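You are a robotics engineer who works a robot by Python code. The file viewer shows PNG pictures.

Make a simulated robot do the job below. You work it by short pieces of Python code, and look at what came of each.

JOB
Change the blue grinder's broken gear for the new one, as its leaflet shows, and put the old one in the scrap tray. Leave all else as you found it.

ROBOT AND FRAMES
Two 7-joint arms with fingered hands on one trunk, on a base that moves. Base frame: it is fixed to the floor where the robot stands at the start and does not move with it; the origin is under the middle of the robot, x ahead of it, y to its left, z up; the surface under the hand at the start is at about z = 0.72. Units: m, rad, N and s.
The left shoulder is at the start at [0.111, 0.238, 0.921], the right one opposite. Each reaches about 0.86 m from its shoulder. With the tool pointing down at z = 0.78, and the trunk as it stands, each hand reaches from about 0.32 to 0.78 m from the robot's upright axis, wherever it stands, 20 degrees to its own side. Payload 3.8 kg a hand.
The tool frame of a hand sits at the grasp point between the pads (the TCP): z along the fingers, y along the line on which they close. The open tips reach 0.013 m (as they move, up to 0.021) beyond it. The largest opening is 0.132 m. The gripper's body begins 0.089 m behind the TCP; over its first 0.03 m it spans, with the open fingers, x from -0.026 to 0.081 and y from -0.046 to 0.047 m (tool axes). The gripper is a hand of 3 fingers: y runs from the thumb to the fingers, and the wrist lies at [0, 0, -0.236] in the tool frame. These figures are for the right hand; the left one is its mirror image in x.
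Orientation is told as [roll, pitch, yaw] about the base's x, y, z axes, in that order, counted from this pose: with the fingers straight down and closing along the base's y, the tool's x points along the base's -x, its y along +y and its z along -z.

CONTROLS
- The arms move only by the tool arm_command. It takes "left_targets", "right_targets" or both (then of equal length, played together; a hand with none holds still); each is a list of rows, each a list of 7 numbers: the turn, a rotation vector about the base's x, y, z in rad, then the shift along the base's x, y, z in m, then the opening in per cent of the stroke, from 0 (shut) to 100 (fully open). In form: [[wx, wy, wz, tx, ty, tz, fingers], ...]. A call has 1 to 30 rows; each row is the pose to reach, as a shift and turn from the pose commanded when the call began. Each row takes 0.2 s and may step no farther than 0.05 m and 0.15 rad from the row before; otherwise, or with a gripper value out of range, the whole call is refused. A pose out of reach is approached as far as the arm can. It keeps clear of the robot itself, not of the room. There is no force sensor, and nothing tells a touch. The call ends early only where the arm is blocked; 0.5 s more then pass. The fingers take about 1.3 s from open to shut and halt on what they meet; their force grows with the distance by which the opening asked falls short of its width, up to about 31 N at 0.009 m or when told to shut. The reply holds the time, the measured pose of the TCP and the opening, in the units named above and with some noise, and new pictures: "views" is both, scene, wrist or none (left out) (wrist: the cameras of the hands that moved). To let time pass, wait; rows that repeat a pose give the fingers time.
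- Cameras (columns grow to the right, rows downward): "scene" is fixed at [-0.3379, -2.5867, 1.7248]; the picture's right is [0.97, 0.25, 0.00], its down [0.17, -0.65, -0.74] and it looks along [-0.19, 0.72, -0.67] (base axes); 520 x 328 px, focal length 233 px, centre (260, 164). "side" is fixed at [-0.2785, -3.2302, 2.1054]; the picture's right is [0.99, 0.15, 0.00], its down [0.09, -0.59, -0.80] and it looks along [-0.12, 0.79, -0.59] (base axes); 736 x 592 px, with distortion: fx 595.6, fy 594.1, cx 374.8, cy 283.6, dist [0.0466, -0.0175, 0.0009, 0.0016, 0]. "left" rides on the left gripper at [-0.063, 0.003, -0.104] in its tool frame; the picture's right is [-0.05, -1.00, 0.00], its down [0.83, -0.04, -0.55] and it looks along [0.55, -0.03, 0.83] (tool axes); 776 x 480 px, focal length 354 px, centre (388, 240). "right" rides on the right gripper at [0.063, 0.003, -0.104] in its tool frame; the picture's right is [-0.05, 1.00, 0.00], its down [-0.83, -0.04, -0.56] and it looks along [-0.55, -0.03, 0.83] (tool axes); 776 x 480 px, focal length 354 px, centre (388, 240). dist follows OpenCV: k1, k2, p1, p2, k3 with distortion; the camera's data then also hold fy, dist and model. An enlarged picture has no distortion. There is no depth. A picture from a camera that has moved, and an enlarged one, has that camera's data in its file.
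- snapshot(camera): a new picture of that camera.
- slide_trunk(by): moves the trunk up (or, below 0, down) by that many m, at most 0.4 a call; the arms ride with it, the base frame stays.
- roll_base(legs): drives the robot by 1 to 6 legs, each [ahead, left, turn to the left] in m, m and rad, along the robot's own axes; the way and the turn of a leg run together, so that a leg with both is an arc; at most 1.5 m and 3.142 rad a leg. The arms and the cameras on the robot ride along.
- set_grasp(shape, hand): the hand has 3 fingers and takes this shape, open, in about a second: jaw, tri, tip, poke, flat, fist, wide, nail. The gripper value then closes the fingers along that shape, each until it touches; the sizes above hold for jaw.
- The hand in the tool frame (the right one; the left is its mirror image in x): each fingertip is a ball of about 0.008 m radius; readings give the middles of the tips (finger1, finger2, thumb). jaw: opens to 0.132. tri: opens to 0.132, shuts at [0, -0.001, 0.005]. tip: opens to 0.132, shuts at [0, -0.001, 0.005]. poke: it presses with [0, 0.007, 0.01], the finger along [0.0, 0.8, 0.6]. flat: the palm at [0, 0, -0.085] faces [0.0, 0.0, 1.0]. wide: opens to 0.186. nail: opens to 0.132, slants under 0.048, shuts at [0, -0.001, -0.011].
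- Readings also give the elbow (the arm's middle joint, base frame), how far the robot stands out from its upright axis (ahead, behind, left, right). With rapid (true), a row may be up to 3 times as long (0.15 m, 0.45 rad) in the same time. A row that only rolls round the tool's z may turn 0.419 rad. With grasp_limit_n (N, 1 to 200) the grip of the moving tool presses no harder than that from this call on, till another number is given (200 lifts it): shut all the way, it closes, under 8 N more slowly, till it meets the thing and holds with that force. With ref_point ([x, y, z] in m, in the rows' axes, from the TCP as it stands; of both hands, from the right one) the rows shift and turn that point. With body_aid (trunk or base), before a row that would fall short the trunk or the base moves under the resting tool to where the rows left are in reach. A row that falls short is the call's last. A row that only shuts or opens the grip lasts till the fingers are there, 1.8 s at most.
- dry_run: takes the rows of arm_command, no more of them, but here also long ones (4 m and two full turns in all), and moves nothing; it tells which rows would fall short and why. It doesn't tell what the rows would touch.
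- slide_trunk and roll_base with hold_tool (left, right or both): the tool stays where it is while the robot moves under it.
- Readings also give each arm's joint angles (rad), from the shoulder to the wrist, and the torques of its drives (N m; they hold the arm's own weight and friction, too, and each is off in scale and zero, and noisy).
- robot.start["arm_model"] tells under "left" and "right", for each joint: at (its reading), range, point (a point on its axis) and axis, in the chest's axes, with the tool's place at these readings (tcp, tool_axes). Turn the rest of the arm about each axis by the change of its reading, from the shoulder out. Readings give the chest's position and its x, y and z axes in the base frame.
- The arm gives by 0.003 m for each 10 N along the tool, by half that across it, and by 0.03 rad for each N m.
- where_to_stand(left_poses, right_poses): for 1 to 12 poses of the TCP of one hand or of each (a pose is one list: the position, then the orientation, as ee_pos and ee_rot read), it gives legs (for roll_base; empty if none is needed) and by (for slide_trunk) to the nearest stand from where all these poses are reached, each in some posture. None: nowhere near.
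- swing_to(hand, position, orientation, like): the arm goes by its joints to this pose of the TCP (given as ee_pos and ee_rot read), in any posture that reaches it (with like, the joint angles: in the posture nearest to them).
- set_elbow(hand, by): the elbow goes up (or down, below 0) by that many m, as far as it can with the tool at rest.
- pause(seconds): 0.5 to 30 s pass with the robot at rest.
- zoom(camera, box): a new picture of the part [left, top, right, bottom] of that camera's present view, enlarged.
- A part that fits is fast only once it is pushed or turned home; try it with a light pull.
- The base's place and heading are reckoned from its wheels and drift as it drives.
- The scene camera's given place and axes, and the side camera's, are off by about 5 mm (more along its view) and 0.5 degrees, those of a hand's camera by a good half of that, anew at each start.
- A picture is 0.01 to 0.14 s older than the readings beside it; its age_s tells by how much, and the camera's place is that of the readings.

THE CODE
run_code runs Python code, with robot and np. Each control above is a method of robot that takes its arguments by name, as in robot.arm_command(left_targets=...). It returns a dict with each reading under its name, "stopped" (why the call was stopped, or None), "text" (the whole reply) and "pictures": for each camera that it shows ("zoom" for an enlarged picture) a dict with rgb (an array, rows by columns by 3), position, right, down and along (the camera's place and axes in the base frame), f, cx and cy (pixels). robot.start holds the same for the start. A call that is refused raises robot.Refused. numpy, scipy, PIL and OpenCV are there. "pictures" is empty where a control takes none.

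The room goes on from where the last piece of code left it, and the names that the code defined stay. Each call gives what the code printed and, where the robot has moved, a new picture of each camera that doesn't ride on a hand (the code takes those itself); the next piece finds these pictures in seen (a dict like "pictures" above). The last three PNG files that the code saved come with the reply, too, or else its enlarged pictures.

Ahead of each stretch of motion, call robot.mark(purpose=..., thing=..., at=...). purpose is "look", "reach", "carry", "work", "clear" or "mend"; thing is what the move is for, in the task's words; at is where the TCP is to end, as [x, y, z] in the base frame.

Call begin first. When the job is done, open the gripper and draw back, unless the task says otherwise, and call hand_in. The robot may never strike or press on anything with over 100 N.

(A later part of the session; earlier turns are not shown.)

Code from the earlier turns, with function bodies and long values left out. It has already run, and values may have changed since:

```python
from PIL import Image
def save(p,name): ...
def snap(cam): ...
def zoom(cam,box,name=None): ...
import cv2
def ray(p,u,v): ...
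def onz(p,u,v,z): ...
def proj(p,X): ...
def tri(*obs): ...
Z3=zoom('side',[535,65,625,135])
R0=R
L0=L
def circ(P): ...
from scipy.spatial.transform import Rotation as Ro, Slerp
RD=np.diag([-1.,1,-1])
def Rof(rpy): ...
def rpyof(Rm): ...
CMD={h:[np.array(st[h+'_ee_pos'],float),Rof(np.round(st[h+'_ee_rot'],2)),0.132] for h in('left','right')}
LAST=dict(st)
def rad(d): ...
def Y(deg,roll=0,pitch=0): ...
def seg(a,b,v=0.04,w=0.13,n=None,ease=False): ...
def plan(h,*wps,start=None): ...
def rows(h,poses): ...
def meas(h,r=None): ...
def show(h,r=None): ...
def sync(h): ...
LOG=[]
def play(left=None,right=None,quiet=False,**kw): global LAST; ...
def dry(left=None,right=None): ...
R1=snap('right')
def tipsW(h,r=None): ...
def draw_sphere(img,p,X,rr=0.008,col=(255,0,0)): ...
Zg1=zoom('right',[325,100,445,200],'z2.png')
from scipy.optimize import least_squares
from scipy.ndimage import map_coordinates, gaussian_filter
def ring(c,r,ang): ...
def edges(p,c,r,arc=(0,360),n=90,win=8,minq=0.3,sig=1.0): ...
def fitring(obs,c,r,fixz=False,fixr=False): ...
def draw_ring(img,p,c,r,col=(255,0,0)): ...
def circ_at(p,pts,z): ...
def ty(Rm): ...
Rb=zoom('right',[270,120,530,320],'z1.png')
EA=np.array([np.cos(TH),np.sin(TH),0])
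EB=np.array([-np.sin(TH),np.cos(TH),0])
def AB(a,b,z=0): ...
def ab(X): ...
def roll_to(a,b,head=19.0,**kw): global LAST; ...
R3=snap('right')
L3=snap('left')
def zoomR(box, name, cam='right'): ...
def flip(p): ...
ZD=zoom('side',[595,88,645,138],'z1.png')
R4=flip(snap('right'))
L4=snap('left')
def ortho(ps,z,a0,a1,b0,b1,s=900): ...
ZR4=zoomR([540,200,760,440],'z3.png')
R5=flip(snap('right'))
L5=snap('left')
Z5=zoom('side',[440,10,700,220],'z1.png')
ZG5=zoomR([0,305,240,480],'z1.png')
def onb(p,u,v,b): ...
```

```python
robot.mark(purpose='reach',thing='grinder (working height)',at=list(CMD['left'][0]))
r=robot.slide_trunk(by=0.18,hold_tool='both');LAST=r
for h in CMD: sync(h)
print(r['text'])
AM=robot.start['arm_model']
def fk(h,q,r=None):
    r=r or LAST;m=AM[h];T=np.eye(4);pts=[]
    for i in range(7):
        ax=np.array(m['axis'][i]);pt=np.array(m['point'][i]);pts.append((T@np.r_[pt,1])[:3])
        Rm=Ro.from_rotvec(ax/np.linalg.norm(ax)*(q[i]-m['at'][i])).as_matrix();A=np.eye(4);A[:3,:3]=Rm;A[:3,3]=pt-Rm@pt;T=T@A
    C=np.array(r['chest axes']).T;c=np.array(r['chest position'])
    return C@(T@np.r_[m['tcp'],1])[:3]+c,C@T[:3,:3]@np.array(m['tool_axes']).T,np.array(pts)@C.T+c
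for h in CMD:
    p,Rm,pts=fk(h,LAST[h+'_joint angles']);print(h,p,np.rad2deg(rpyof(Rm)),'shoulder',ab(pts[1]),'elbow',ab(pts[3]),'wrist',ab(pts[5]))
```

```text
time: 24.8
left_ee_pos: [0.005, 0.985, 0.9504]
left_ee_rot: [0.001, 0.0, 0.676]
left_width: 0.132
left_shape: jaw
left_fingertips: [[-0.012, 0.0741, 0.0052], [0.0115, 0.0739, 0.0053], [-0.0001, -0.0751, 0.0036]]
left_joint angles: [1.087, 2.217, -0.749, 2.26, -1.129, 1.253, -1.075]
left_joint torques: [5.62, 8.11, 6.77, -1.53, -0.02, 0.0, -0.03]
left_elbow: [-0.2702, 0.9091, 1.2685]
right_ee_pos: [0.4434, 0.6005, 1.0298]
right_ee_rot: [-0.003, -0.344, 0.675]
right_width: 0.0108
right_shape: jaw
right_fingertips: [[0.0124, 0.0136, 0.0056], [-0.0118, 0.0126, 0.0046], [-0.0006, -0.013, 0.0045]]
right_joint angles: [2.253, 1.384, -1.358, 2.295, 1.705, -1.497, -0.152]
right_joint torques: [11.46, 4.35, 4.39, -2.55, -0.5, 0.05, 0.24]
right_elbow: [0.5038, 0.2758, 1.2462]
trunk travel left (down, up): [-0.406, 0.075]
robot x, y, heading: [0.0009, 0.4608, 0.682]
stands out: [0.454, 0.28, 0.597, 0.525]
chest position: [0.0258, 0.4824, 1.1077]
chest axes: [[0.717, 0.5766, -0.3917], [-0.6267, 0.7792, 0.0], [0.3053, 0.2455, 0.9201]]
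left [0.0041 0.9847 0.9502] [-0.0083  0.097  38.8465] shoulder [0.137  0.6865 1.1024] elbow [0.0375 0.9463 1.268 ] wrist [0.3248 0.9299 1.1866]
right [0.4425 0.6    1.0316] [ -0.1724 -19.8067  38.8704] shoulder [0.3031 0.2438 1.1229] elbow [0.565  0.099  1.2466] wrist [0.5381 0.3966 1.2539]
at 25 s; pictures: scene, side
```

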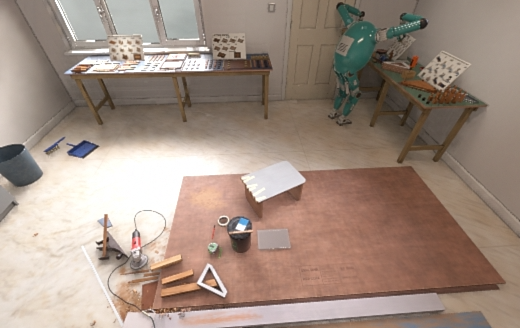

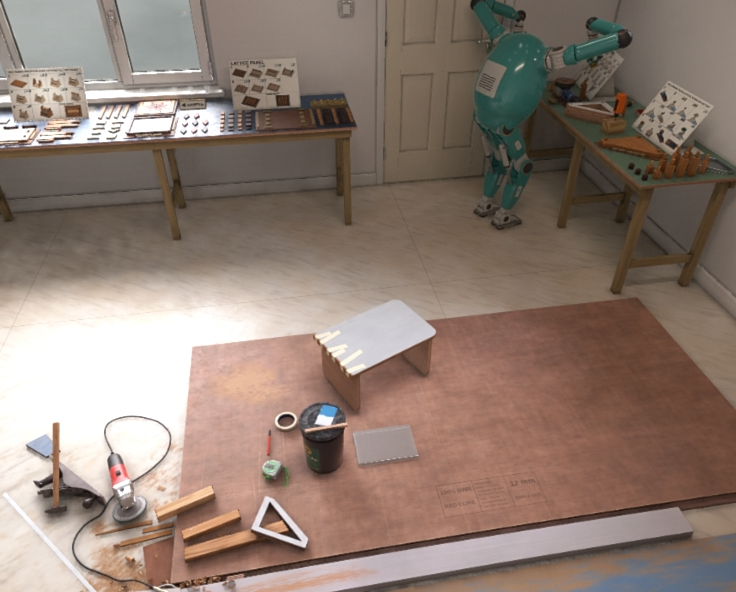

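```python
ZS6=zoom('side',[540,65,600,113],'z1.png')
MOUNT={'left':[],'right':[]}
def rec(h):
    p=snap(h);P,Rm=meas(h)
    MOUNT[h].append(np.r_[Rm.T@(p['position']-P),Ro.from_matrix(Rm.T@np.c_[p['right'],p['down'],p['along']]).as_quat(canonical=True)]);p['tool']=(P,Rm);p['cmd']=(CMD[h][0].copy(),CMD[h][1].copy());return p
for h,p,rr in(('right',R0,robot.start),('right',R1,LOG[0]),('left',L0,robot.start)):
    P,Rm=meas(h,rr);MOUNT[h].append(np.r_[Rm.T@(p['position']-P),Ro.from_matrix(Rm.T@np.c_[p['right'],p['down'],p['along']]).as_quat(canonical=True)])
rec('left');R6=rec('right')
print(np.array(MOUNT['left']),np.array(MOUNT['right']))
def mount(h):
    M=np.array(MOUNT[h]);return M[:,:3].mean(0),Ro.from_quat(M[:,3:]).mean().as_matrix()
def intool(p,h):
    # picture in a frame fixed to the tool: as if the hand were at the origin, fingers down, yaw 0
    t,C=mount(h);q=dict(p);q['position']=RD@t;C=RD@C
    s=1 if not p.get('flipped') else -1
    q['right'],q['down'],q['along']=s*C[:,0],s*C[:,1],C[:,2];return q
Zh=zoom('right',[320,130,470,270],'z2.png');Zh0=intool(Zh,'right')
def ik(h,q,P,Rm,it=30):
    q=np.array(q,float);rg=np.array(AM[h]['range'])
    for _ in range(it):
        p,Rc,_p=fk(h,q);e=np.r_[P-p,Ro.from_matrix(Rm@Rc.T).as_rotvec()*.3]
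        if np.linalg.norm(e)<1e-4: break
        J=np.zeros((6,7))
        for i in range(7):
            dq=q.copy();dq[i]+=1e-5;p2,R2_,_p=fk(h,dq);J[:,i]=np.r_[p2-p,Ro.from_matrix(R2_@Rc.T).as_rotvec()*.3]/1e-5
        W=np.diag([1,1,1,1,1,1,10.]);q=np.clip(q+W@J.T@np.linalg.solve(J@W@J.T+1e-5*np.eye(6),e),rg[:,0],rg[:,1])
    return q,np.linalg.norm(e)
def predict(h,pl,every=3):
    q=LAST[h+'_joint angles']
    for i,(P,Rm,w) in enumerate(pl):
        q,e=ik(h,q,P,Rm)
        if i%every==0 or i==len(pl)-1: print(i,ab(P),q.round(2),'elb',ab(fk(h,q)[2][3]).round(3),'%.4f'%e)
plL=plan('left',dict(p=AB(0.60,0.715,0.94),R=Y(-40),o=0.075))
predict('left',plL)
```

```text
[[-0.0619  0.0055 -0.1065 -0.1996  0.2092 -0.6954  0.6579]
 [-0.0633  0.0031 -0.1047 -0.1987  0.2107 -0.6944  0.6588]] [[ 0.0638  0.0045 -0.1048 -0.2002 -0.2109  0.6941  0.6586]
 [ 0.0648  0.0031 -0.105  -0.1988 -0.2106  0.6941  0.6591]
 [ 0.0639  0.0023 -0.1055 -0.2    -0.2106  0.6934  0.6594]]
0 [0.3504 0.9102 0.9495] [ 1.08  2.07 -0.63  2.25 -1.19  1.36 -1.05] elb [0.062 0.971 1.238] 0.0000
3 [0.4253 0.8516 0.9466] [ 1.25  1.52 -0.53  2.18 -1.4   1.76 -1.07] elb [0.177 1.007 1.123] 0.0001
6 [0.5001 0.7931 0.9438] [ 1.47  1.18 -0.68  2.02 -1.53  1.89 -1.29] elb [0.284 0.976 1.085] 0.0000
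9 [0.575  0.7345 0.9409] [ 1.62  0.9  -0.81  1.77 -1.64  1.92 -1.65] elb [0.363 0.921 1.079] 0.0000
10 [0.6   0.715 0.94 ] [ 1.67  0.82 -0.84  1.67 -1.67  1.91 -1.79] elb [0.385 0.899 1.08 ] 0.0000
at 25 s; pictures: z1.png, z2.png
```

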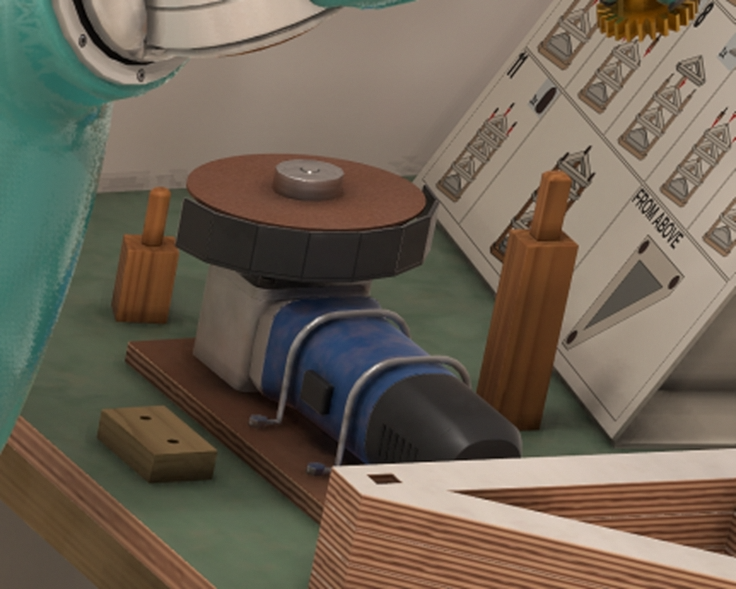

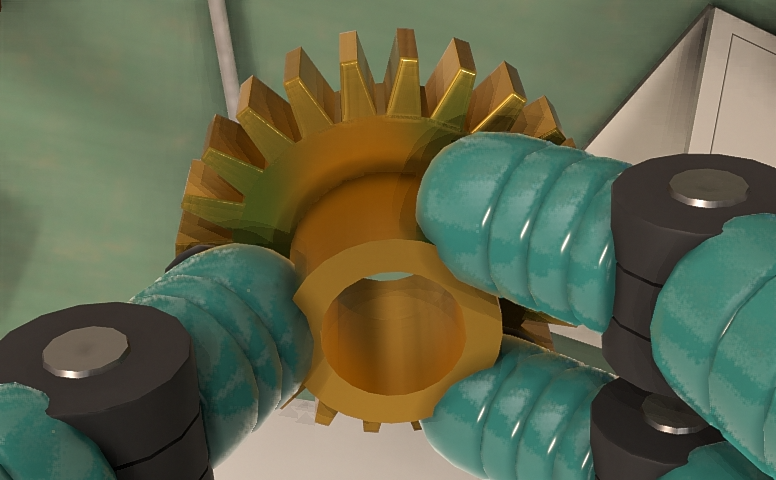

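```python
def fit3(p,pts,r,c0,tilt=False):
    # circle of known radius, centre (and tilt) from edge points in one picture
    def f(x):
        n=np.array([x[3],x[4],1.]) if tilt else np.array([0,0,1.]);n/=np.linalg.norm(n);res=[]
        for u,v in pts:
            o,d=ray(p,u,v);P=o+d*((x[:3]-o)@n)/(d@n);res.append((np.linalg.norm(P-x[:3])-r)*1e3)
        return res
    s=least_squares(f,np.r_[c0,0,0] if tilt else c0,loss='cauchy',f_scale=.1,x_scale=1e-3);return s.x,np.median(abs(s.fun))
pts=[(323,338),(340,296),(392,272),(445,292),(466,335),(447,375),(394,395),(342,378)]
c,r=circ_at(Zh0,pts,0.0);e=edges(Zh0,c,r,win=5)
cb,rb=circ_at(Zg1,[(310,320),(385,252),(458,320),(385,391)],.7440);print('bore',fitring([(Zg1,edges(Zg1,cb,rb,win=5))],cb,rb,fixz=True))
print(fit3(Zh0,e,0.00735,c),fit3(Zh0,e,0.00735,c,True))
Rb0=intool(Rb,'right');c,r=circ_at(Rb0,[(327,257),(376,213),(426,256),(377,299)],0.0);e=edges(Rb0,c,r,win=4);print('at pick',fit3(Rb0,e,0.00735,c),fit3(Rb0,e,0.00735,c,True))
print('teeth',[circ_at(Zh0,[(185,205),(205,152),(246,103),(296,74),(349,60),(406,58),(466,71),(520,97)],z) for z in (-.014,-.016,-.018)])
plR=plan('right',dict(p=AB(0.72,0.51,0.85),R=Y(39)),dict(p=AB(0.745,0.52,0.77),v=0.03))
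dry(right=plR+plan('right',dict(z=.745),start=plR[-1]))
```

```text
bore (array([ 0.6837, -0.1444,  0.744 ]), np.float64(0.00743145472799288), np.float64(0.022120683693143805))
(array([0.0006, 0.0029, 0.0007]), np.float64(0.03967599962737076)) (array([0.0005, 0.0029, 0.001 , 0.008 , 0.0184]), np.float64(0.022939412755421454))
at pick (array([0.0003, 0.0025, 0.0009]), np.float64(0.026736378206848512)) (array([ 0.0004,  0.0025,  0.0007, -0.0053, -0.0077]), np.float64(0.024892113119763006))
teeth [(array([-0.0007,  0.0023, -0.014 ]), np.float64(0.02267986384124234)), (array([ 0.0004,  0.0023, -0.016 ]), np.float64(0.023060615368990785)), (array([ 0.0015,  0.0023, -0.018 ]), np.float64(0.023441366896739226))]
every row is in reach
right fingertips at the last pose, as now bent (base frame): [[0.517, 0.737, 0.741], [0.536, 0.751, 0.741], [0.543, 0.723, 0.742]]
at 25 s; pictures: scene, side
```

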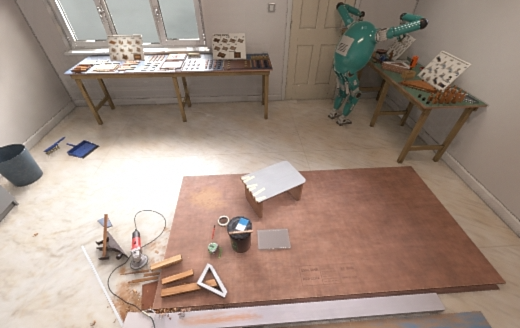

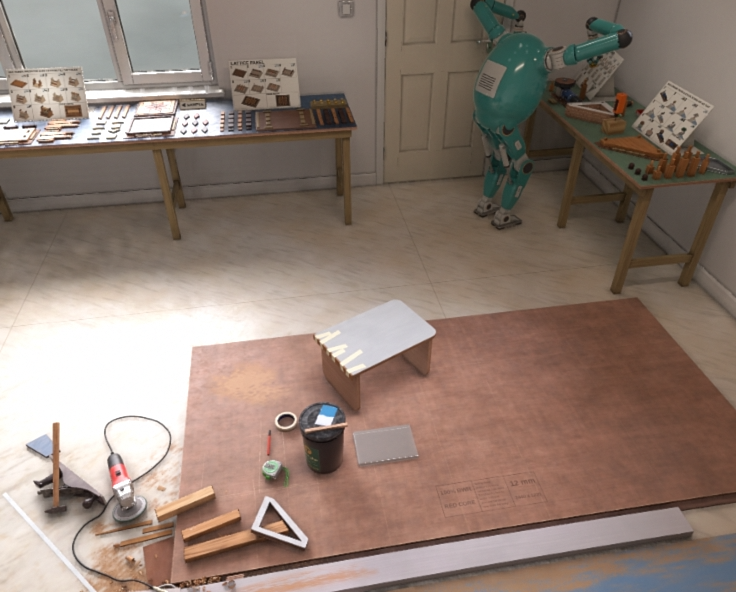

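```python
GP=AB(0.745,0.52,0.7455)
robot.mark(purpose='carry',thing='new gear',at=list(GP))
play(right=plR,quiet=True)
R7=rec('right');save(flip(R7),'r.png')
show('right');print(LAST['chest position'])
```

```text
right t 27.0 pos [0.5349 0.7328 0.7705] rpy [-0.1 -0.2 39.3] err mm [-0.2 -1.4  0.5] rot [ 0.1 -0.2  0.3] w 0.0108
   q [1.808, 0.771, -1.559, 1.299, 1.627, -1.258, -0.665] tq [19.02, 9.09, 4.94, -0.43, -0.08, 0.11, 0.25] elb [0.5092, 0.4478, 1.0953] 
   tips [[0.0124, 0.0136, 0.0056], [-0.0118, 0.0126, 0.0046], [-0.0006, -0.013, 0.0045]]
[0.0264, 0.4824, 1.1088]
at 27 s; pictures: scene, side, r.png
```

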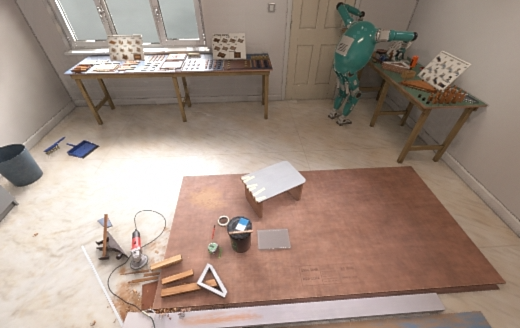

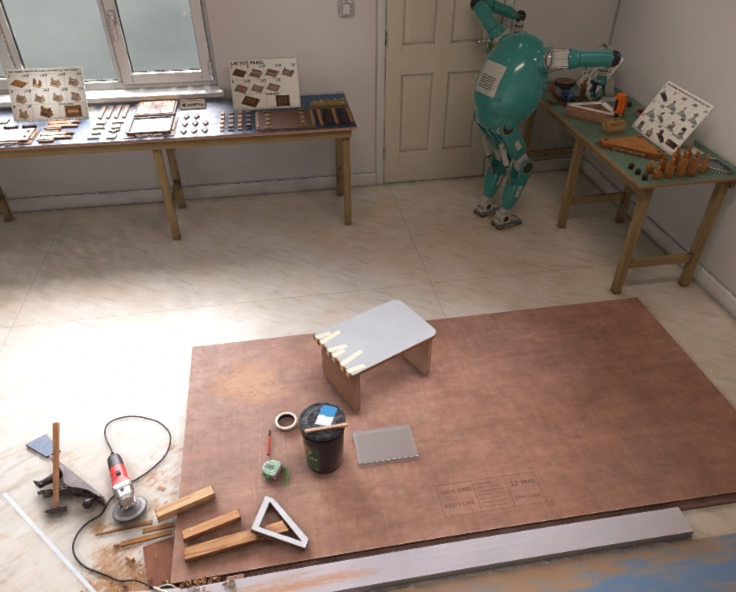

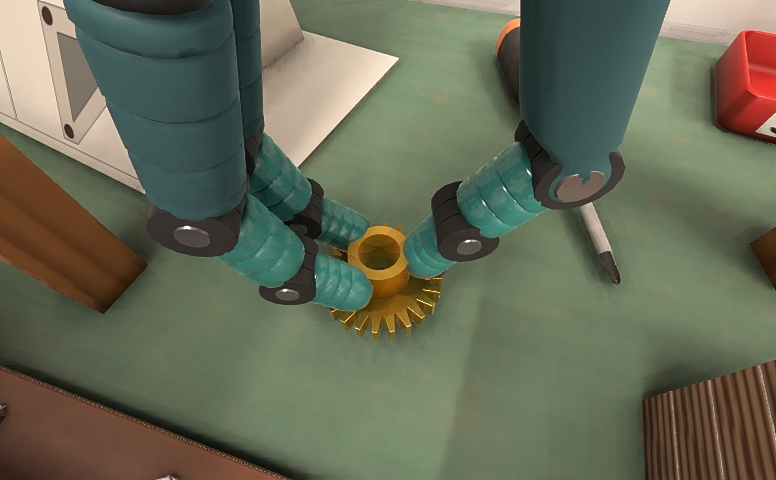

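```python
play(right=plan('right',dict(z=0.745,v=0.012,ease=True)),quiet=True)
GN=(CMD['right'][0].copy(),CMD['right'][1].copy())
robot.mark(purpose='clear',thing='new gear',at=list(AB(0.60,0.49,0.90)))
play(right=plan('right',dict(o=0.04,n=1)),quiet=True)
R8=rec('right')
pl=plan('right',dict(z=0.80,o=0.05,v=0.03),dict(p=AB(0.70,0.50,0.87),R=Y(60,0,-5),o=0.09),dict(p=AB(0.60,0.49,0.90),R=Y(109,0,-20),o=0.132))
play(right=pl)
R9=flip(rec('right'));save(R9,'r.png');save(flip(R8),'z1.png')
```

```text
right t 32.3 pos [0.4078 0.6568 0.9007] rpy [ -0.2 -20.1 109.2] err mm [ 0.  -1.8  0.7] rot [ 0.1 -0.1  0.1] w 0.1321
   q [1.869, 1.283, -1.384, 2.185, 1.63, -1.073, -1.473] tq [11.83, 6.27, 5.35, -1.31, 0.05, 0.45, 0.17] elb [0.529, 0.302, 1.1669] 
   tips [[0.0115, 0.0737, 0.0058], [-0.0121, 0.0738, 0.0064], [-0.0002, -0.076, 0.0035]]
at 32 s; pictures: scene, side, r.png, z1.png
```

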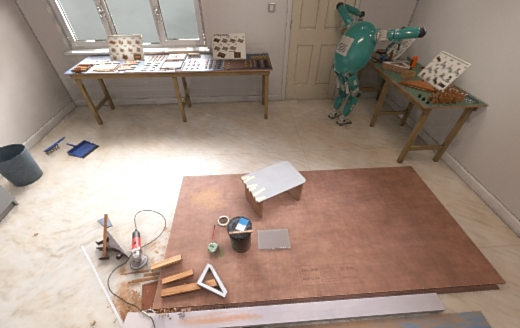

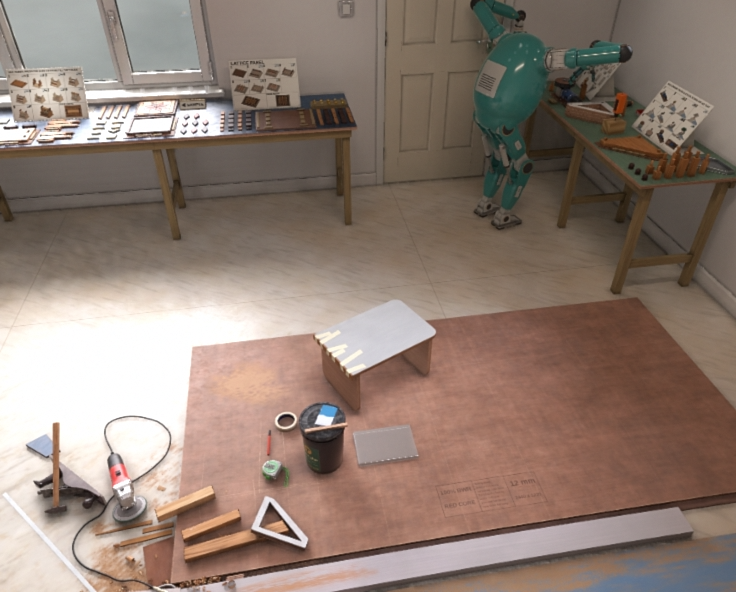

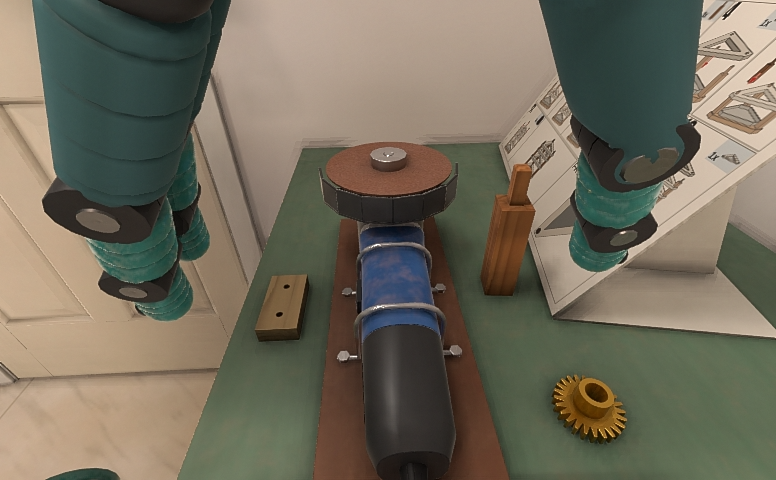

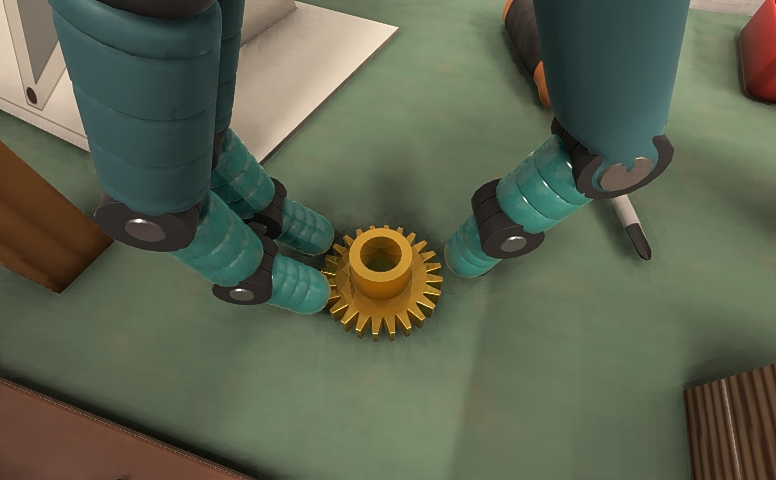

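```python
ZG9=zoomR([305,125,475,230],'z1.png')
X,e=tri((R9,388,153),(ZG5,155,174));print('nut top',ab(X),e)
robot.mark(purpose='reach',thing='nut',at=list(AB(0.612,0.705,0.85)))
pl=plan('left',dict(p=AB(0.42,0.77,0.95),R=Y(10),o=0.11))
predict('left',pl,1)
```

```text
nut top [0.6099 0.7175 0.8457] [0.0, 0.0]
0 [0.3443 0.8978 0.9503] [ 1.09  2.09 -0.63  2.3  -1.18  1.35 -1.  ] elb [0.059 0.967 1.241] 0.0000
1 [0.3632 0.8658 0.9502] [ 1.11  1.89 -0.52  2.32 -1.24  1.5  -0.9 ] elb [0.092 0.991 1.199] 0.0001
2 [0.3822 0.8339 0.9502] [ 1.18  1.66 -0.47  2.34 -1.3   1.67 -0.81] elb [0.141 1.006 1.149] 0.0000
3 [0.4011 0.8019 0.9501] [ 1.29  1.47 -0.52  2.34 -1.34  1.79 -0.75] elb [0.193 1.005 1.116] 0.0000
4 [0.42 0.77 0.95] [ 1.4   1.31 -0.58  2.32 -1.38  1.86 -0.73] elb [0.242 0.993 1.097] 0.0001
at 32 s; pictures: z1.png
```

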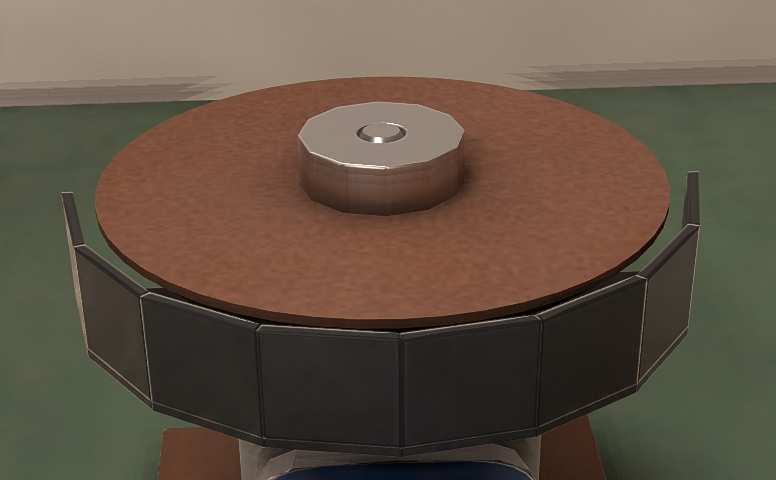

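```python
q=[2.253, 1.384, -1.358, 2.295, 1.705, -1.497, -0.152]
for P,Rm,w in plR: q,e=ik('right',q,P,Rm)
print('pred',q.round(2),'true [1.808, 0.771, -1.559, 1.299, 1.627, -1.258, -0.665]')
q=LOG[-2]['right_joint angles']
for P,Rm,w in plan('right',dict(z=0.80,o=0.05,v=0.03),dict(p=AB(0.70,0.50,0.87),R=Y(60,0,-5),o=0.09),dict(p=AB(0.60,0.49,0.90),R=Y(109,0,-20),o=0.132),start=[GN[0],GN[1],.04]): q,e=ik('right',q,P,Rm)
print('pred',q.round(2),LAST['right_joint angles'])
def ik_el(h,q,P,Rm,el,k=0.05,it=60):
    rg=np.array(AM[h]['range'])
    def f(x):
        p,Rc,pts=fk(h,x);return np.r_[P-p,Ro.from_matrix(Rm@Rc.T).as_rotvec()*.3,k*(pts[3]-el)]
    s=least_squares(f,np.clip(q,rg[:,0]+1e-3,rg[:,1]-1e-3),bounds=(rg[:,0],rg[:,1]));return s.x,np.linalg.norm(s.fun[:6])
q0=np.array(LAST['left_joint angles'])
for el in ([0.33,0.85,1.28],[0.36,0.88,1.2]):
    q1,e=ik_el('left',q0,AB(0.605,0.72,0.93),Y(-40),AB(*el),k=0.01);print(q1.round(2),e)
    for s in np.linspace(0,1,7):
        p,Rm,pts=fk('left',q0+(q1-q0)*s);print('  ',ab(p).round(3),np.rad2deg(rpyof(Rm)).round(0),ab(pts[3]).round(3))
S0=robot.start['pictures']['side'];Image.fromarray(S0['rgb'][10:80,420:500]).resize((800,700),Image.BICUBIC).save('z1.png')
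print(ab(onb(S0,463,41,1.067)),ab(onb(S0,448,42,1.01)))
```

```text
pred [ 1.83  0.77 -1.58  1.28  1.65 -1.25 -0.67] true [1.808, 0.771, -1.559, 1.299, 1.627, -1.258, -0.665]
pred [ 1.87  1.28 -1.38  2.18  1.63 -1.08 -1.47] [1.869, 1.283, -1.384, 2.185, 1.63, -1.073, -1.473]
[ 2.48  0.89 -2.11  1.65 -0.98  1.11 -2.  ] 2.6755571533292863e-06
   [0.324 0.929 0.949] [ 0. -0. 39.] [0.037 0.945 1.266]
   [0.38  0.899 0.925] [-12.  -3.  29.] [0.07  0.982 1.214]
   [0.437 0.855 0.909] [-20.  -6.  17.] [0.129 1.001 1.18 ]
   [0.488 0.804 0.901] [-22.  -9.   3.] [0.202 0.997 1.172]
   [0.53  0.758 0.9  ] [-18. -10. -12.] [0.275 0.971 1.191]
   [0.566 0.728 0.906] [-11.  -7. -27.] [0.332 0.922 1.231]
   [0.605 0.72  0.93 ] [  0.  -0. -40.] [0.365 0.854 1.284]
[ 2.14  0.98 -1.59  1.65 -1.29  1.41 -1.85] 9.70862627872993e-07
   [0.324 0.929 0.949] [ 0. -0. 39.] [0.037 0.945 1.266]
   [0.374 0.916 0.932] [-7. -2. 29.] [0.068 0.98  1.218]
   [0.428 0.889 0.918] [-12.  -5.  18.] [0.119 0.999 1.182]
   [0.48  0.851 0.911] [-13.  -7.   4.] [0.183 1.002 1.162]
   [0.528 0.807 0.91 ] [-11.  -8. -10.] [0.252 0.986 1.161]
   [0.57  0.762 0.916] [ -6.  -6. -25.] [0.317 0.951 1.177]
   [0.605 0.72  0.93 ] [ -0.   0. -40.] [0.369 0.899 1.207]
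[0.0282 1.067  1.0343] [-0.094   1.01    1.0479]
at 32 s; pictures: z1.png
```

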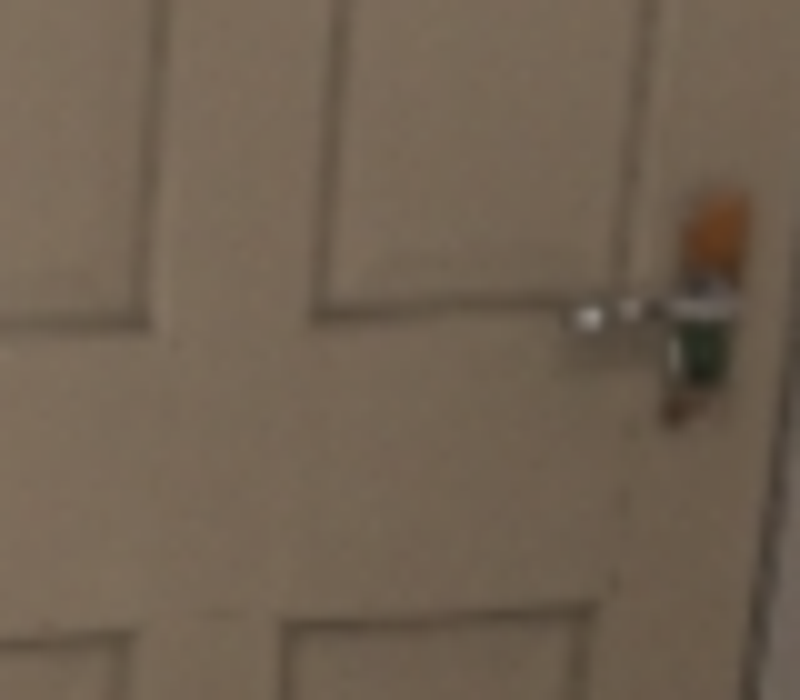

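```python
def sim(h,pl,q):
    out=[]
    for P,Rm,w in pl:
        q,e=ik(h,q,P,Rm);out.append(np.r_[ab(fk(h,q)[2][3]),e,q])
    return np.array(out)
def raise_el(h,q,P,Rm,dz):
    z=fk(h,q)[2][3][2]+dz;rg=np.array(AM[h]['range'])
    def f(x):
        p,Rc,pts=fk(h,x);return np.r_[P-p,Ro.from_matrix(Rm@Rc.T).as_rotvec()*.3,.1*(pts[3][2]-z)]
    return least_squares(f,q,bounds=(rg[:,0],rg[:,1])).x
for dz in (0.06,0.1,0.13):
    qa=raise_el('left',q0,CMD['left'][0],CMD['left'][1],dz);print(dz,qa.round(2),ab(fk('left',qa)[2][3]))
    for via in ([0.42,0.77,0.95],[0.47,0.83,0.97]):
        o=sim('left',plan('left',dict(p=AB(*via),R=Y(10)),dict(p=AB(0.605,0.72,0.93),R=Y(-40))),qa)
        i=o[:,1].argmax();print('   ',via,o[i,:4].round(3),o[-1].round(2))
```

```text
0.06 [ 0.69  2.43 -0.51  2.23 -0.94  1.02 -1.23] [0.0623 0.9038 1.3264]
    [0.42, 0.77, 0.95] [0.279 0.932 1.207 0.139] [ 0.28  0.93  1.21  0.14 -1.01  2.57  1.56  1.52 -1.29  1.44 -1.93]
    [0.47, 0.83, 0.97] [0.107 0.937 1.298 0.   ] [ 0.28  0.93  1.21  0.14 -1.01  2.57  1.56  1.52 -1.29  1.44 -1.93]
0.1 [ 0.54  2.57 -0.49  2.23 -0.78  0.9  -1.37] [0.0857 0.8735 1.3564]
    [0.42, 0.77, 0.95] [0.279 0.932 1.207 0.139] [ 0.28  0.93  1.21  0.14 -1.01  2.57  1.56  1.52 -1.29  1.44 -1.93]
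    [0.47, 0.83, 0.97] [0.279 0.932 1.207 0.139] [ 0.28  0.93  1.21  0.14 -1.01  2.57  1.56  1.52 -1.29  1.44 -1.93]
0.13 [ 0.54  2.57 -0.49  2.23 -0.78  0.9  -1.37] [0.0857 0.8735 1.3564]
    [0.42, 0.77, 0.95] [0.279 0.932 1.207 0.139] [ 0.28  0.93  1.21  0.14 -1.01  2.57  1.56  1.52 -1.29  1.44 -1.93]
    [0.47, 0.83, 0.97] [0.279 0.932 1.207 0.139] [ 0.28  0.93  1.21  0.14 -1.01  2.57  1.56  1.52 -1.29  1.44 -1.93]
at 32 s; pictures: none, as the robot has not moved
```

```python
Lz=zoom('left',[220,0,420,300],'z1.png')
print([ab(onz(L5,u,v,0)).round(3) for u,v in [(345,3),(333,36),(327,55),(270,250),(267,262)]])
print([ab(onz(R9,u,v,0)).round(3) for u,v in [(20,378),(215,369)]], [ab(onz(R9,u,v,.72)).round(3) for u,v in [(303,149),(498,142)]])
for tgt_ in ([0.605,0.72,0.93],[0.52,0.74,0.97],[0.46,0.74,1.0]):
  for el in ([0.33,0.85,1.28],[0.3,0.78,1.34],[0.28,0.70,1.4]):
    q1,e=ik_el('left',q0,AB(*tgt_),Y(-20),AB(*el),k=0.01)
    o=np.array([np.r_[ab(fk('left',q0+(q1-q0)*s)[2][3]),ab(fk('left',q0+(q1-q0)*s)[0])] for s in np.linspace(0,1,21)])
    print(tgt_,q1.round(2),'%.4f'%e,'max elbow',o[o[:,1].argmax(),:3].round(3),'min tool z',o[:,5].min().round(3),'max tool b',o[:,4].max().round(3))
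```

```text
[array([0.342, 1.054, 0.   ]), array([0.263, 1.059, 0.   ]), array([0.215, 1.06 , 0.   ]), array([-0.476,  1.062,  0.   ]), array([-0.535,  1.061,  0.   ])]
[array([-0.536,  1.082,  0.   ]), array([0.066, 1.079, 0.   ])] [array([0.459, 1.057, 0.72 ]), array([0.841, 1.06 , 0.72 ])]
[0.605, 0.72, 0.93] [ 2.48  0.89 -2.11  1.65 -0.98  1.11 -1.65] 0.0000 max elbow [0.158 1.002 1.174] min tool z 0.899 max tool b 0.929
[0.605, 0.72, 0.93] [ 2.72  0.68 -2.53  1.64 -0.55  0.88 -1.93] 0.0000 max elbow [0.16  1.002 1.172] min tool z 0.883 max tool b 0.929
[0.605, 0.72, 0.93] [ 2.74  0.66 -2.57  1.64 -0.5   0.86 -1.97] 0.0000 max elbow [0.162 1.002 1.171] min tool z 0.881 max tool b 0.929
[0.52, 0.74, 0.97] [ 2.65  1.14 -2.15  1.98 -1.02  1.15 -1.56] 0.0000 max elbow [0.147 0.999 1.19 ] min tool z 0.925 max tool b 0.929
[0.52, 0.74, 0.97] [ 2.93  0.92 -2.57  1.96 -0.7   0.89 -1.81] 0.0000 max elbow [0.136 0.999 1.187] min tool z 0.917 max tool b 0.929
[0.52, 0.74, 0.97] [ 2.93  0.92 -2.57  1.96 -0.7   0.89 -1.81] 0.0000 max elbow [0.136 0.999 1.187] min tool z 0.917 max tool b 0.929
[0.46, 0.74, 1.0] [ 2.71  1.32 -2.05  2.17 -1.05  1.27 -1.46] 0.0000 max elbow [0.136 0.996 1.2  ] min tool z 0.938 max tool b 0.929
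[0.46, 0.74, 1.0] [ 2.97  1.2  -2.39  2.16 -0.91  1.09 -1.59] 0.0000 max elbow [0.14  0.996 1.2  ] min tool z 0.933 max tool b 0.929
[0.46, 0.74, 1.0] [ 2.97  1.2  -2.39  2.16 -0.91  1.09 -1.59] 0.0000 max elbow [0.14  0.996 1.2  ] min tool z 0.933 max tool b 0.929
at 32 s; pictures: z1.png
```

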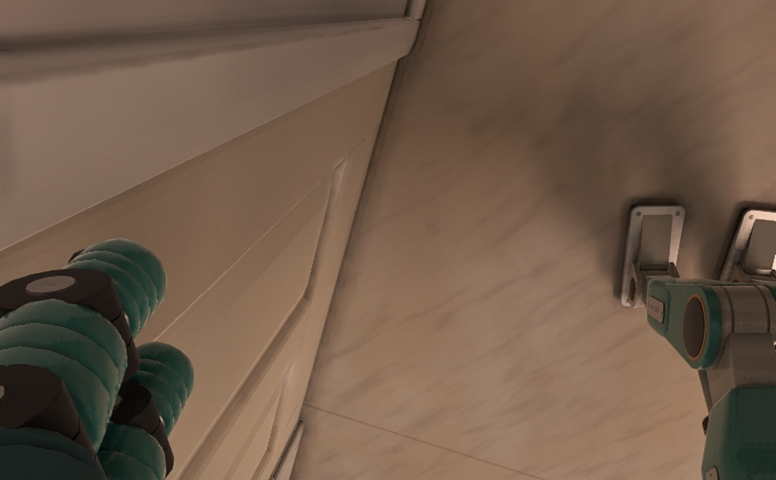

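```python
tg=AB(0.605,0.72,0.96)
q1,e=ik_el('left',q0,tg,Y(-30),AB(0.33,0.85,1.30),k=0.01)
o=np.array([np.r_[ab(fk('left',q0+(q1-q0)*s)[2][3]),ab(fk('left',q0+(q1-q0)*s)[0])] for s in np.linspace(0,1,11)]);print(q1,o.round(3))
robot.mark(purpose='reach',thing='nut',at=list(AB(0.61,0.7175,0.845)))
r=robot.swing_to(hand='left',position=list(tg),orientation=[0,0,float(rad(-30))],like=list(map(float,q1)));LAST=r;print(r['stopped'])
CMD['left']=[tg,Y(-30),0.132];show('left');print(ab(np.array(r['left_elbow'])),r['robot x, y, heading'],r['chest position'])
L10=rec('left');save(L10,'l.png')
```

```text
[ 2.5509  0.897  -2.1247  1.6276 -0.919   1.1515 -1.8627] [[0.037 0.945 1.266 0.324 0.929 0.949]
 [0.053 0.969 1.233 0.357 0.913 0.935]
 [0.08  0.987 1.206 0.392 0.891 0.925]
 [0.116 0.998 1.186 0.426 0.863 0.917]
 [0.158 1.001 1.176 0.459 0.833 0.913]
 [0.203 0.996 1.177 0.488 0.802 0.912]
 [0.247 0.983 1.187 0.515 0.774 0.914]
 [0.286 0.96  1.207 0.538 0.749 0.918]
 [0.319 0.93  1.234 0.56  0.732 0.925]
 [0.343 0.893 1.267 0.582 0.722 0.938]
 [0.356 0.849 1.301 0.605 0.72  0.96 ]]
None
left t 35.7 pos [0.3381 0.8779 0.961 ] rpy [  0.1   0.2 -30.3] err mm [0.5 0.2 1. ] rot [ 0.1  0.1 -0.3] w 0.132
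   q [2.489, 0.922, -2.039, 1.632, -0.988, 1.194, -1.824] tq [19.39, 2.43, 7.32, -2.05, -0.11, 0.01, 0.01] elb [0.0593, 0.9324, 1.2898] 
   tips [[-0.012, 0.0741, 0.0052], [0.0115, 0.0739, 0.0053], [-0.0001, -0.0751, 0.0036]]
[0.3596 0.8623 1.2898] [0.0009, 0.4608, 0.682] [0.0264, 0.483, 1.1086]
at 36 s; pictures: scene, side, l.png
```

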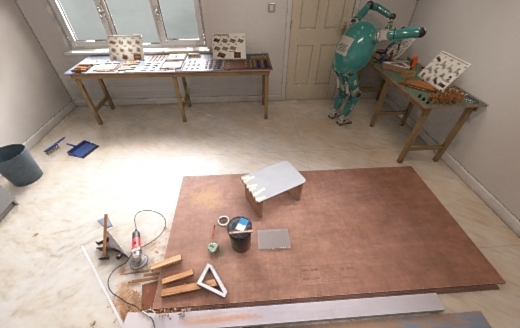

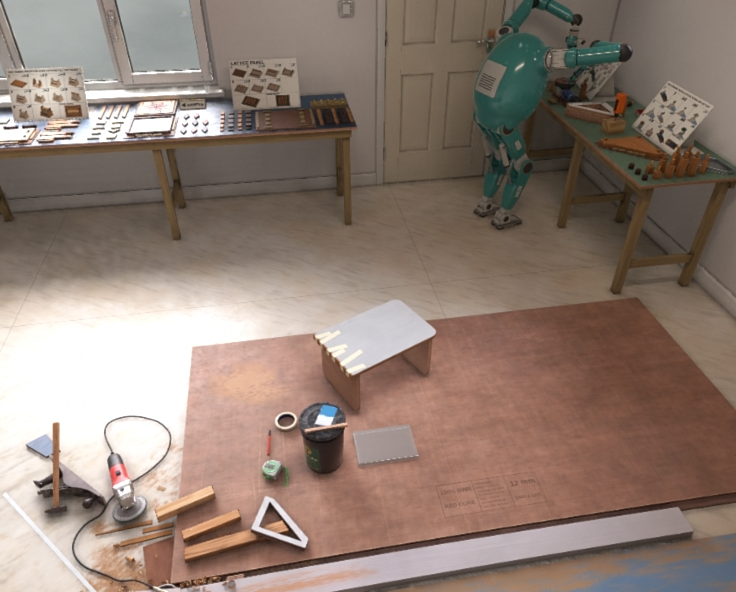

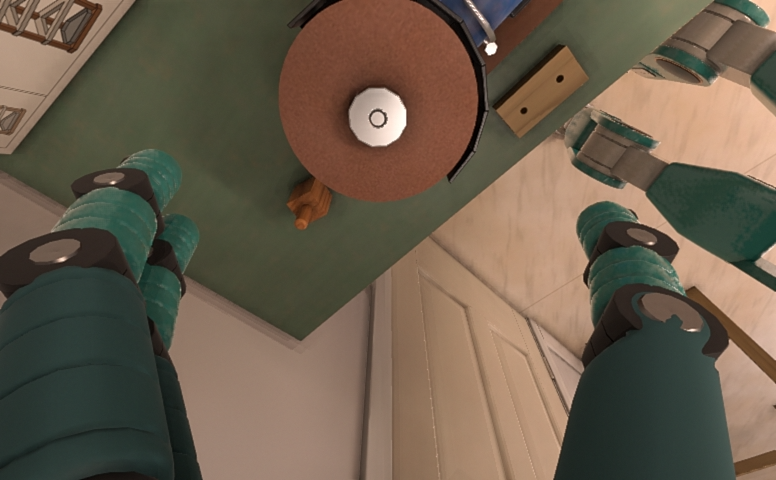

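```python
ZL10=zoom('left',[260,0,510,220],'z1.png')
cA,rA=circ_at(L10,[(279,100),(385,201),(478,100),(310,175),(450,172)],.833);eA=edges(L10,cA,rA,arc=(0,360),n=180,win=3)
cB,rB=circ_at(ZG9,[(96,195),(382,77),(669,190),(390,320),(180,285),(590,283)],.833);eB=edges(ZG9,cB,rB,n=180,win=4)
c,r,e=fitring([(L10,eA),(ZG9,eB)],cA,rA);print('disc',ab(c),r,e)
for p,ee in((L10,eA),(ZG9,eB)): c1,r1,e1=fitring([(p,ee)],c,r,fixz=True);print(ab(c1),r1,e1)
X,e=tri((L10,377.5,118),(ZG9,381,131));print('spindle top',ab(X),e)
zn=X[2];print('nut',circ_at(ZG9,[(298,139),(307,120),(341,107),(386,101),(429,106),(457,118),(464,135),(449,151),(410,164),(364,168),(322,158)],zn))
print('nut bottom',[ (z,circ_at(ZG9,[(301,184),(320,203),(364,214),(410,212),(447,197),(462,180)],z)) for z in(.832,.834,.836)])
print('guard ends',[ab(tri((L10,u,v),(ZG9,uu,vv))[0]) for u,v,uu,vv in[(450,181,68,193),(289,26,693,172)]])
print('holes',[ab(tri((L10,u,v),(R9,uu,vv))[0]) for u,v,uu,vv in[(524,111,286.5,286.5),(560,78.5,279,314.5)]])
print('short peg',ab(onz(L10,302,224,.786)),ab(onz(L10,312,195,.72)))
Image.fromarray(ortho([L5,L10],.72,0.42,0.9,0.5,1.1,s=1400)).save('z2.png')
```

```text
disc [0.6124 0.7213 0.8324] 0.06317960050925021 0.3274417216986361
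[0.6125 0.7213 0.8324] 0.06318680442724982 0.11078620748461443
[0.6104 0.7207 0.8324] 0.06187368852828992 0.15159647875385984
spindle top [0.6117 0.7214 0.8431] [0.0013, 0.0013]
nut (array([0.3424, 0.8805, 0.8431]), np.float64(0.017829687703811867))
nut bottom [(0.832, (array([0.3419, 0.8815, 0.832 ]), np.float64(0.017454521184137407))), (0.834, (array([0.3432, 0.8772, 0.834 ]), np.float64(0.01721720614427573))), (0.836, (array([0.3445, 0.8729, 0.836 ]), np.float64(0.016979891104374745)))]
guard ends [array([0.5432, 0.72  , 0.832 ]), array([0.6804, 0.7213, 0.8317])]
holes [array([0.5067, 0.6485, 0.7411]), array([0.5071, 0.6123, 0.7414])]
short peg [0.5891 0.8518 0.786 ] [0.5891 0.8563 0.72  ]
at 36 s; pictures: z1.png, z2.png
```

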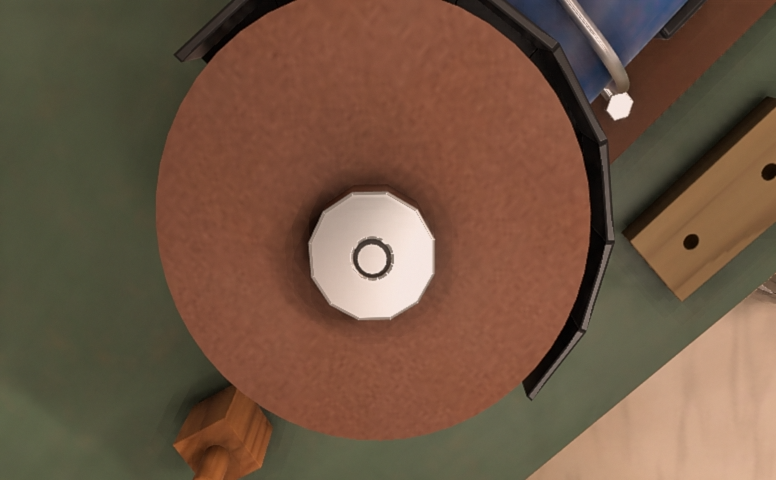

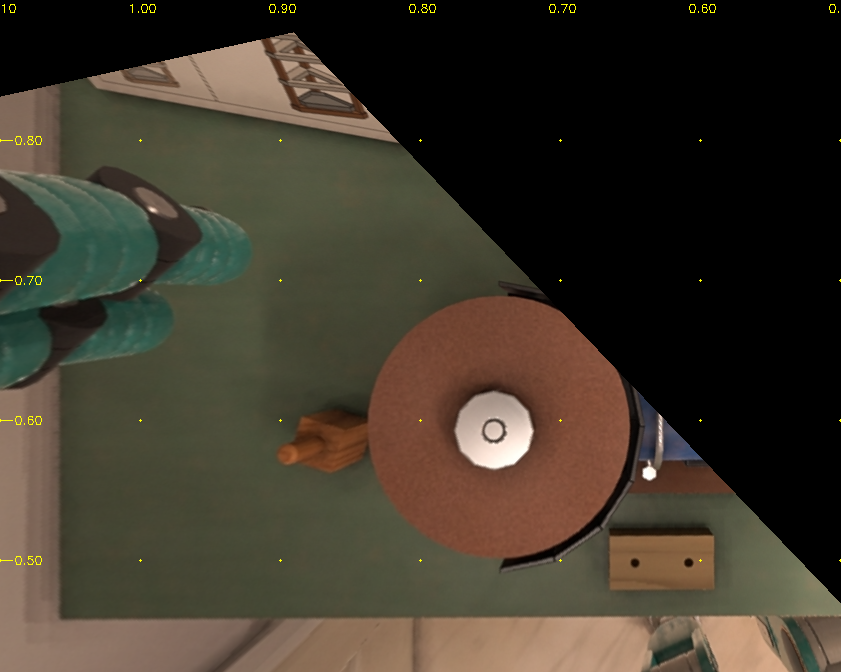

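```python
SP=AB(0.612,0.7213,0)
def about(S,yaw,z,off):
    Rm=Y(yaw);return np.r_[(S-Rm@np.array([off[0],off[1],0]))[:2],z]
OFFN=(0,0.0017)
pl=plan('left',dict(p=about(SP,-90,0.872,OFFN),R=Y(-90),o=0.056,w=0.14))
predict('left',pl,4)
play(left=pl)
L11=rec('left');print(LAST['text'].split('\n')[8:11])
Zt=zoom('left',[250,90,530,300]);img=Zt['rgb'].copy()
for X in tipsW('left'): draw_sphere(img,Zt,X)
draw_ring(img,Zt,np.r_[SP[:2],0.8435],0.0175,(0,255,0))
Image.fromarray(img).save('z1.png');ZL11=Zt
```

```text
0 [0.6057 0.7202 0.949 ] [ 2.47  0.92 -2.04  1.64 -1.    1.17 -1.94] elb [0.362 0.861 1.286] 0.0000
4 [0.6084 0.7212 0.905 ] [ 2.39  0.89 -2.06  1.65 -1.06  1.09 -2.44] elb [0.376 0.862 1.265] 0.0000
7 [0.6104 0.7219 0.872 ] [ 2.34  0.86 -2.07  1.64 -1.1   1.04 -2.82] elb [0.386 0.861 1.248] 0.0000
left t 37.8 pos [0.3416 0.8818 0.8719] rpy [ -0.1  -0.1 -90. ] err mm [-0.5  0.5 -0.1] rot [-0.1  0.1 -0. ] w 0.0587
   q [2.269, 0.894, -1.958, 1.637, -1.175, 1.112, -2.787] tq [20.77, 3.02, 7.93, -1.45, 0.07, 0.04, -0.04] elb [0.0788, 0.9532, 1.2283] 
   tips [[-0.0118, 0.0378, 0.0048], [0.0124, 0.0373, 0.0046], [0.0013, -0.0393, 0.0038]]
['left_elbow: [0.0788, 0.9532, 1.2283]', 'right_ee_pos: [0.4077, 0.6578, 0.9016]', 'right_ee_rot: [0.002, -0.349, 1.904]']
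at 38 s; pictures: scene, side, z1.png
```

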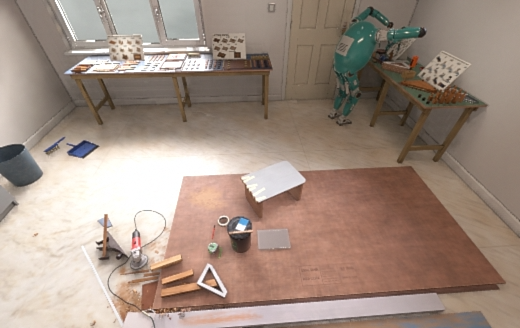

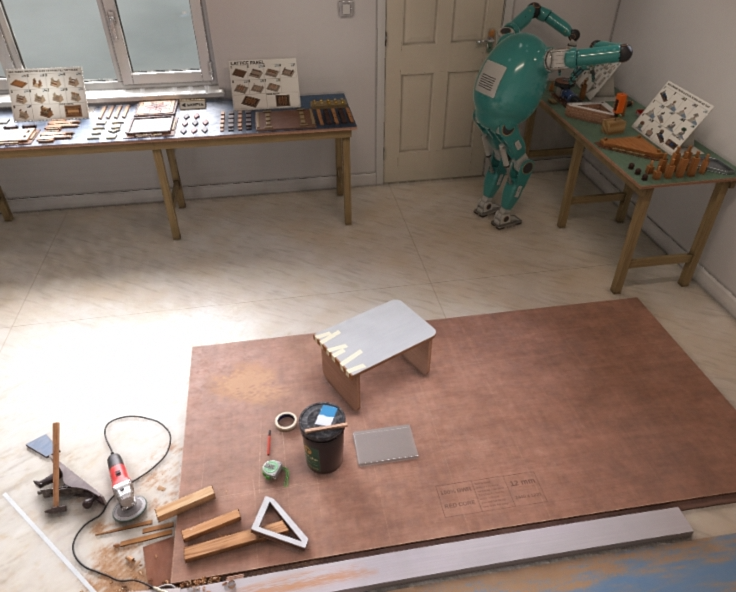

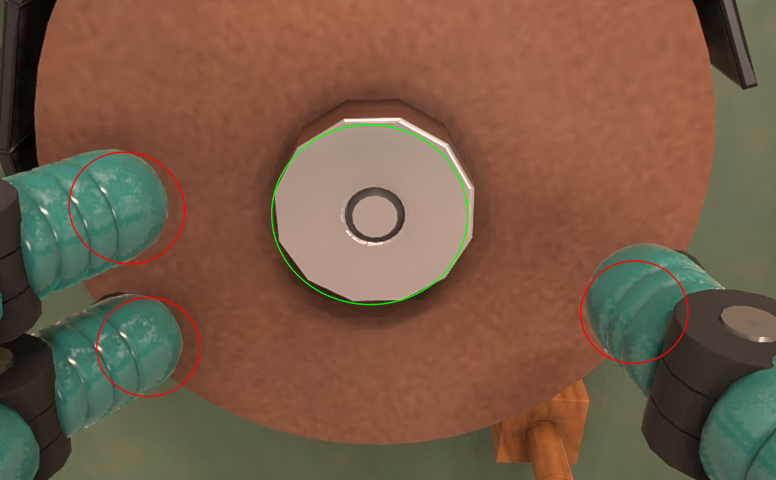

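```python
def tip_edges(p,X,toward,rr=0.008,half=75,win=28):
    # outline points of one fingertip on the side that faces 'toward' (a 3D point)
    c=proj(p,X);t=proj(p,toward)-c;a0=np.arctan2(t[1],t[0]);rp=rr*p['f']/np.linalg.norm(X-p['position'])
    g=gaussian_filter(p['rgb'].astype(float),(1,1,0));m=(g[...,2]-g[...,0])/(g.sum(2)+30);out=[]
    for a in a0+rad(np.linspace(-half,half,25)):
        s=np.arange(rp*.55,rp*1.6,.25);P=c+s[:,None]*[np.cos(a),np.sin(a)]
        v=map_coordinates(m,[P[:,1]-.5,P[:,0]-.5],order=1,mode='nearest');d=v[:-8]-v[8:];i=np.argmax(d)
        if d[i]>0.02 and 0<i<len(d)-1: out.append(P[i+4])
    return np.array(out)
TIPOBS={'left':[],'right':[]}
def add_tips(h,p,tips,img=None):
    q=intool(p,h)
    for k,T in enumerate(tips):
        X=RD@np.array(T);tw=RD@np.array([T[0],T[1]*0.3,T[2]+0.3*abs(T[1])*.3])
        e=tip_edges(q,X,tw)
        if len(e)>5:
            TIPOBS[h].append((np.array(T),np.c_[(e[:,0]-q['cx'])/q['f'],(e[:,1]-q['cy'])/q['f'],np.ones(len(e))]))
            if img is not None:
                for u,v in e: cv2.circle(img,(int(u),int(v)),1,(255,255,0),-1)
img=ZL11['rgb'].copy();add_tips('left',ZL11,LAST['left_fingertips'],img)
img2=L10['rgb'].copy();add_tips('left',L10,robot.start['left_fingertips'],img2)
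img3=R1['rgb'].copy();add_tips('right',R1,LOG[0]['right_fingertips'],img3)
Rn=snap('right');img4=Rn['rgb'].copy();add_tips('right',Rn,LAST['right_fingertips'],img4)
Image.fromarray(np.vstack([np.hstack([img,img2]),np.hstack([img3,img4])])).save('z1.png')
def tipres(h,t,C):
    res=[]
    for T,D in TIPOBS[h]:
        d=D@C.T;d/=np.linalg.norm(d,axis=1)[:,None];res.append((np.linalg.norm(np.cross(d,T-t),axis=1)-0.008)*1e3)
    return res
for h in CMD:
    t,C=mount(h)
    s=least_squares(lambda x:np.concatenate(tipres(h,t+x,C)),np.zeros(3),loss='cauchy',f_scale=.4,x_scale=1e-3)
    print(h,t,s.x*1e3,[np.round(np.median(r),2) for r in tipres(h,t+s.x,C)])
```

```text
left [-0.0627  0.0037 -0.1049] [ 3.0231 -1.5782  5.6419] [np.float64(-0.0), np.float64(-0.33), np.float64(-0.16), np.float64(0.22), np.float64(0.15), np.float64(0.02)]
right [ 0.0638  0.0034 -0.1049] [ 0.7009 -0.8227  2.766 ] [np.float64(0.06), np.float64(0.78), np.float64(-0.02), np.float64(0.0), np.float64(-0.18), np.float64(1.42)]
at 38 s; pictures: z1.png
```

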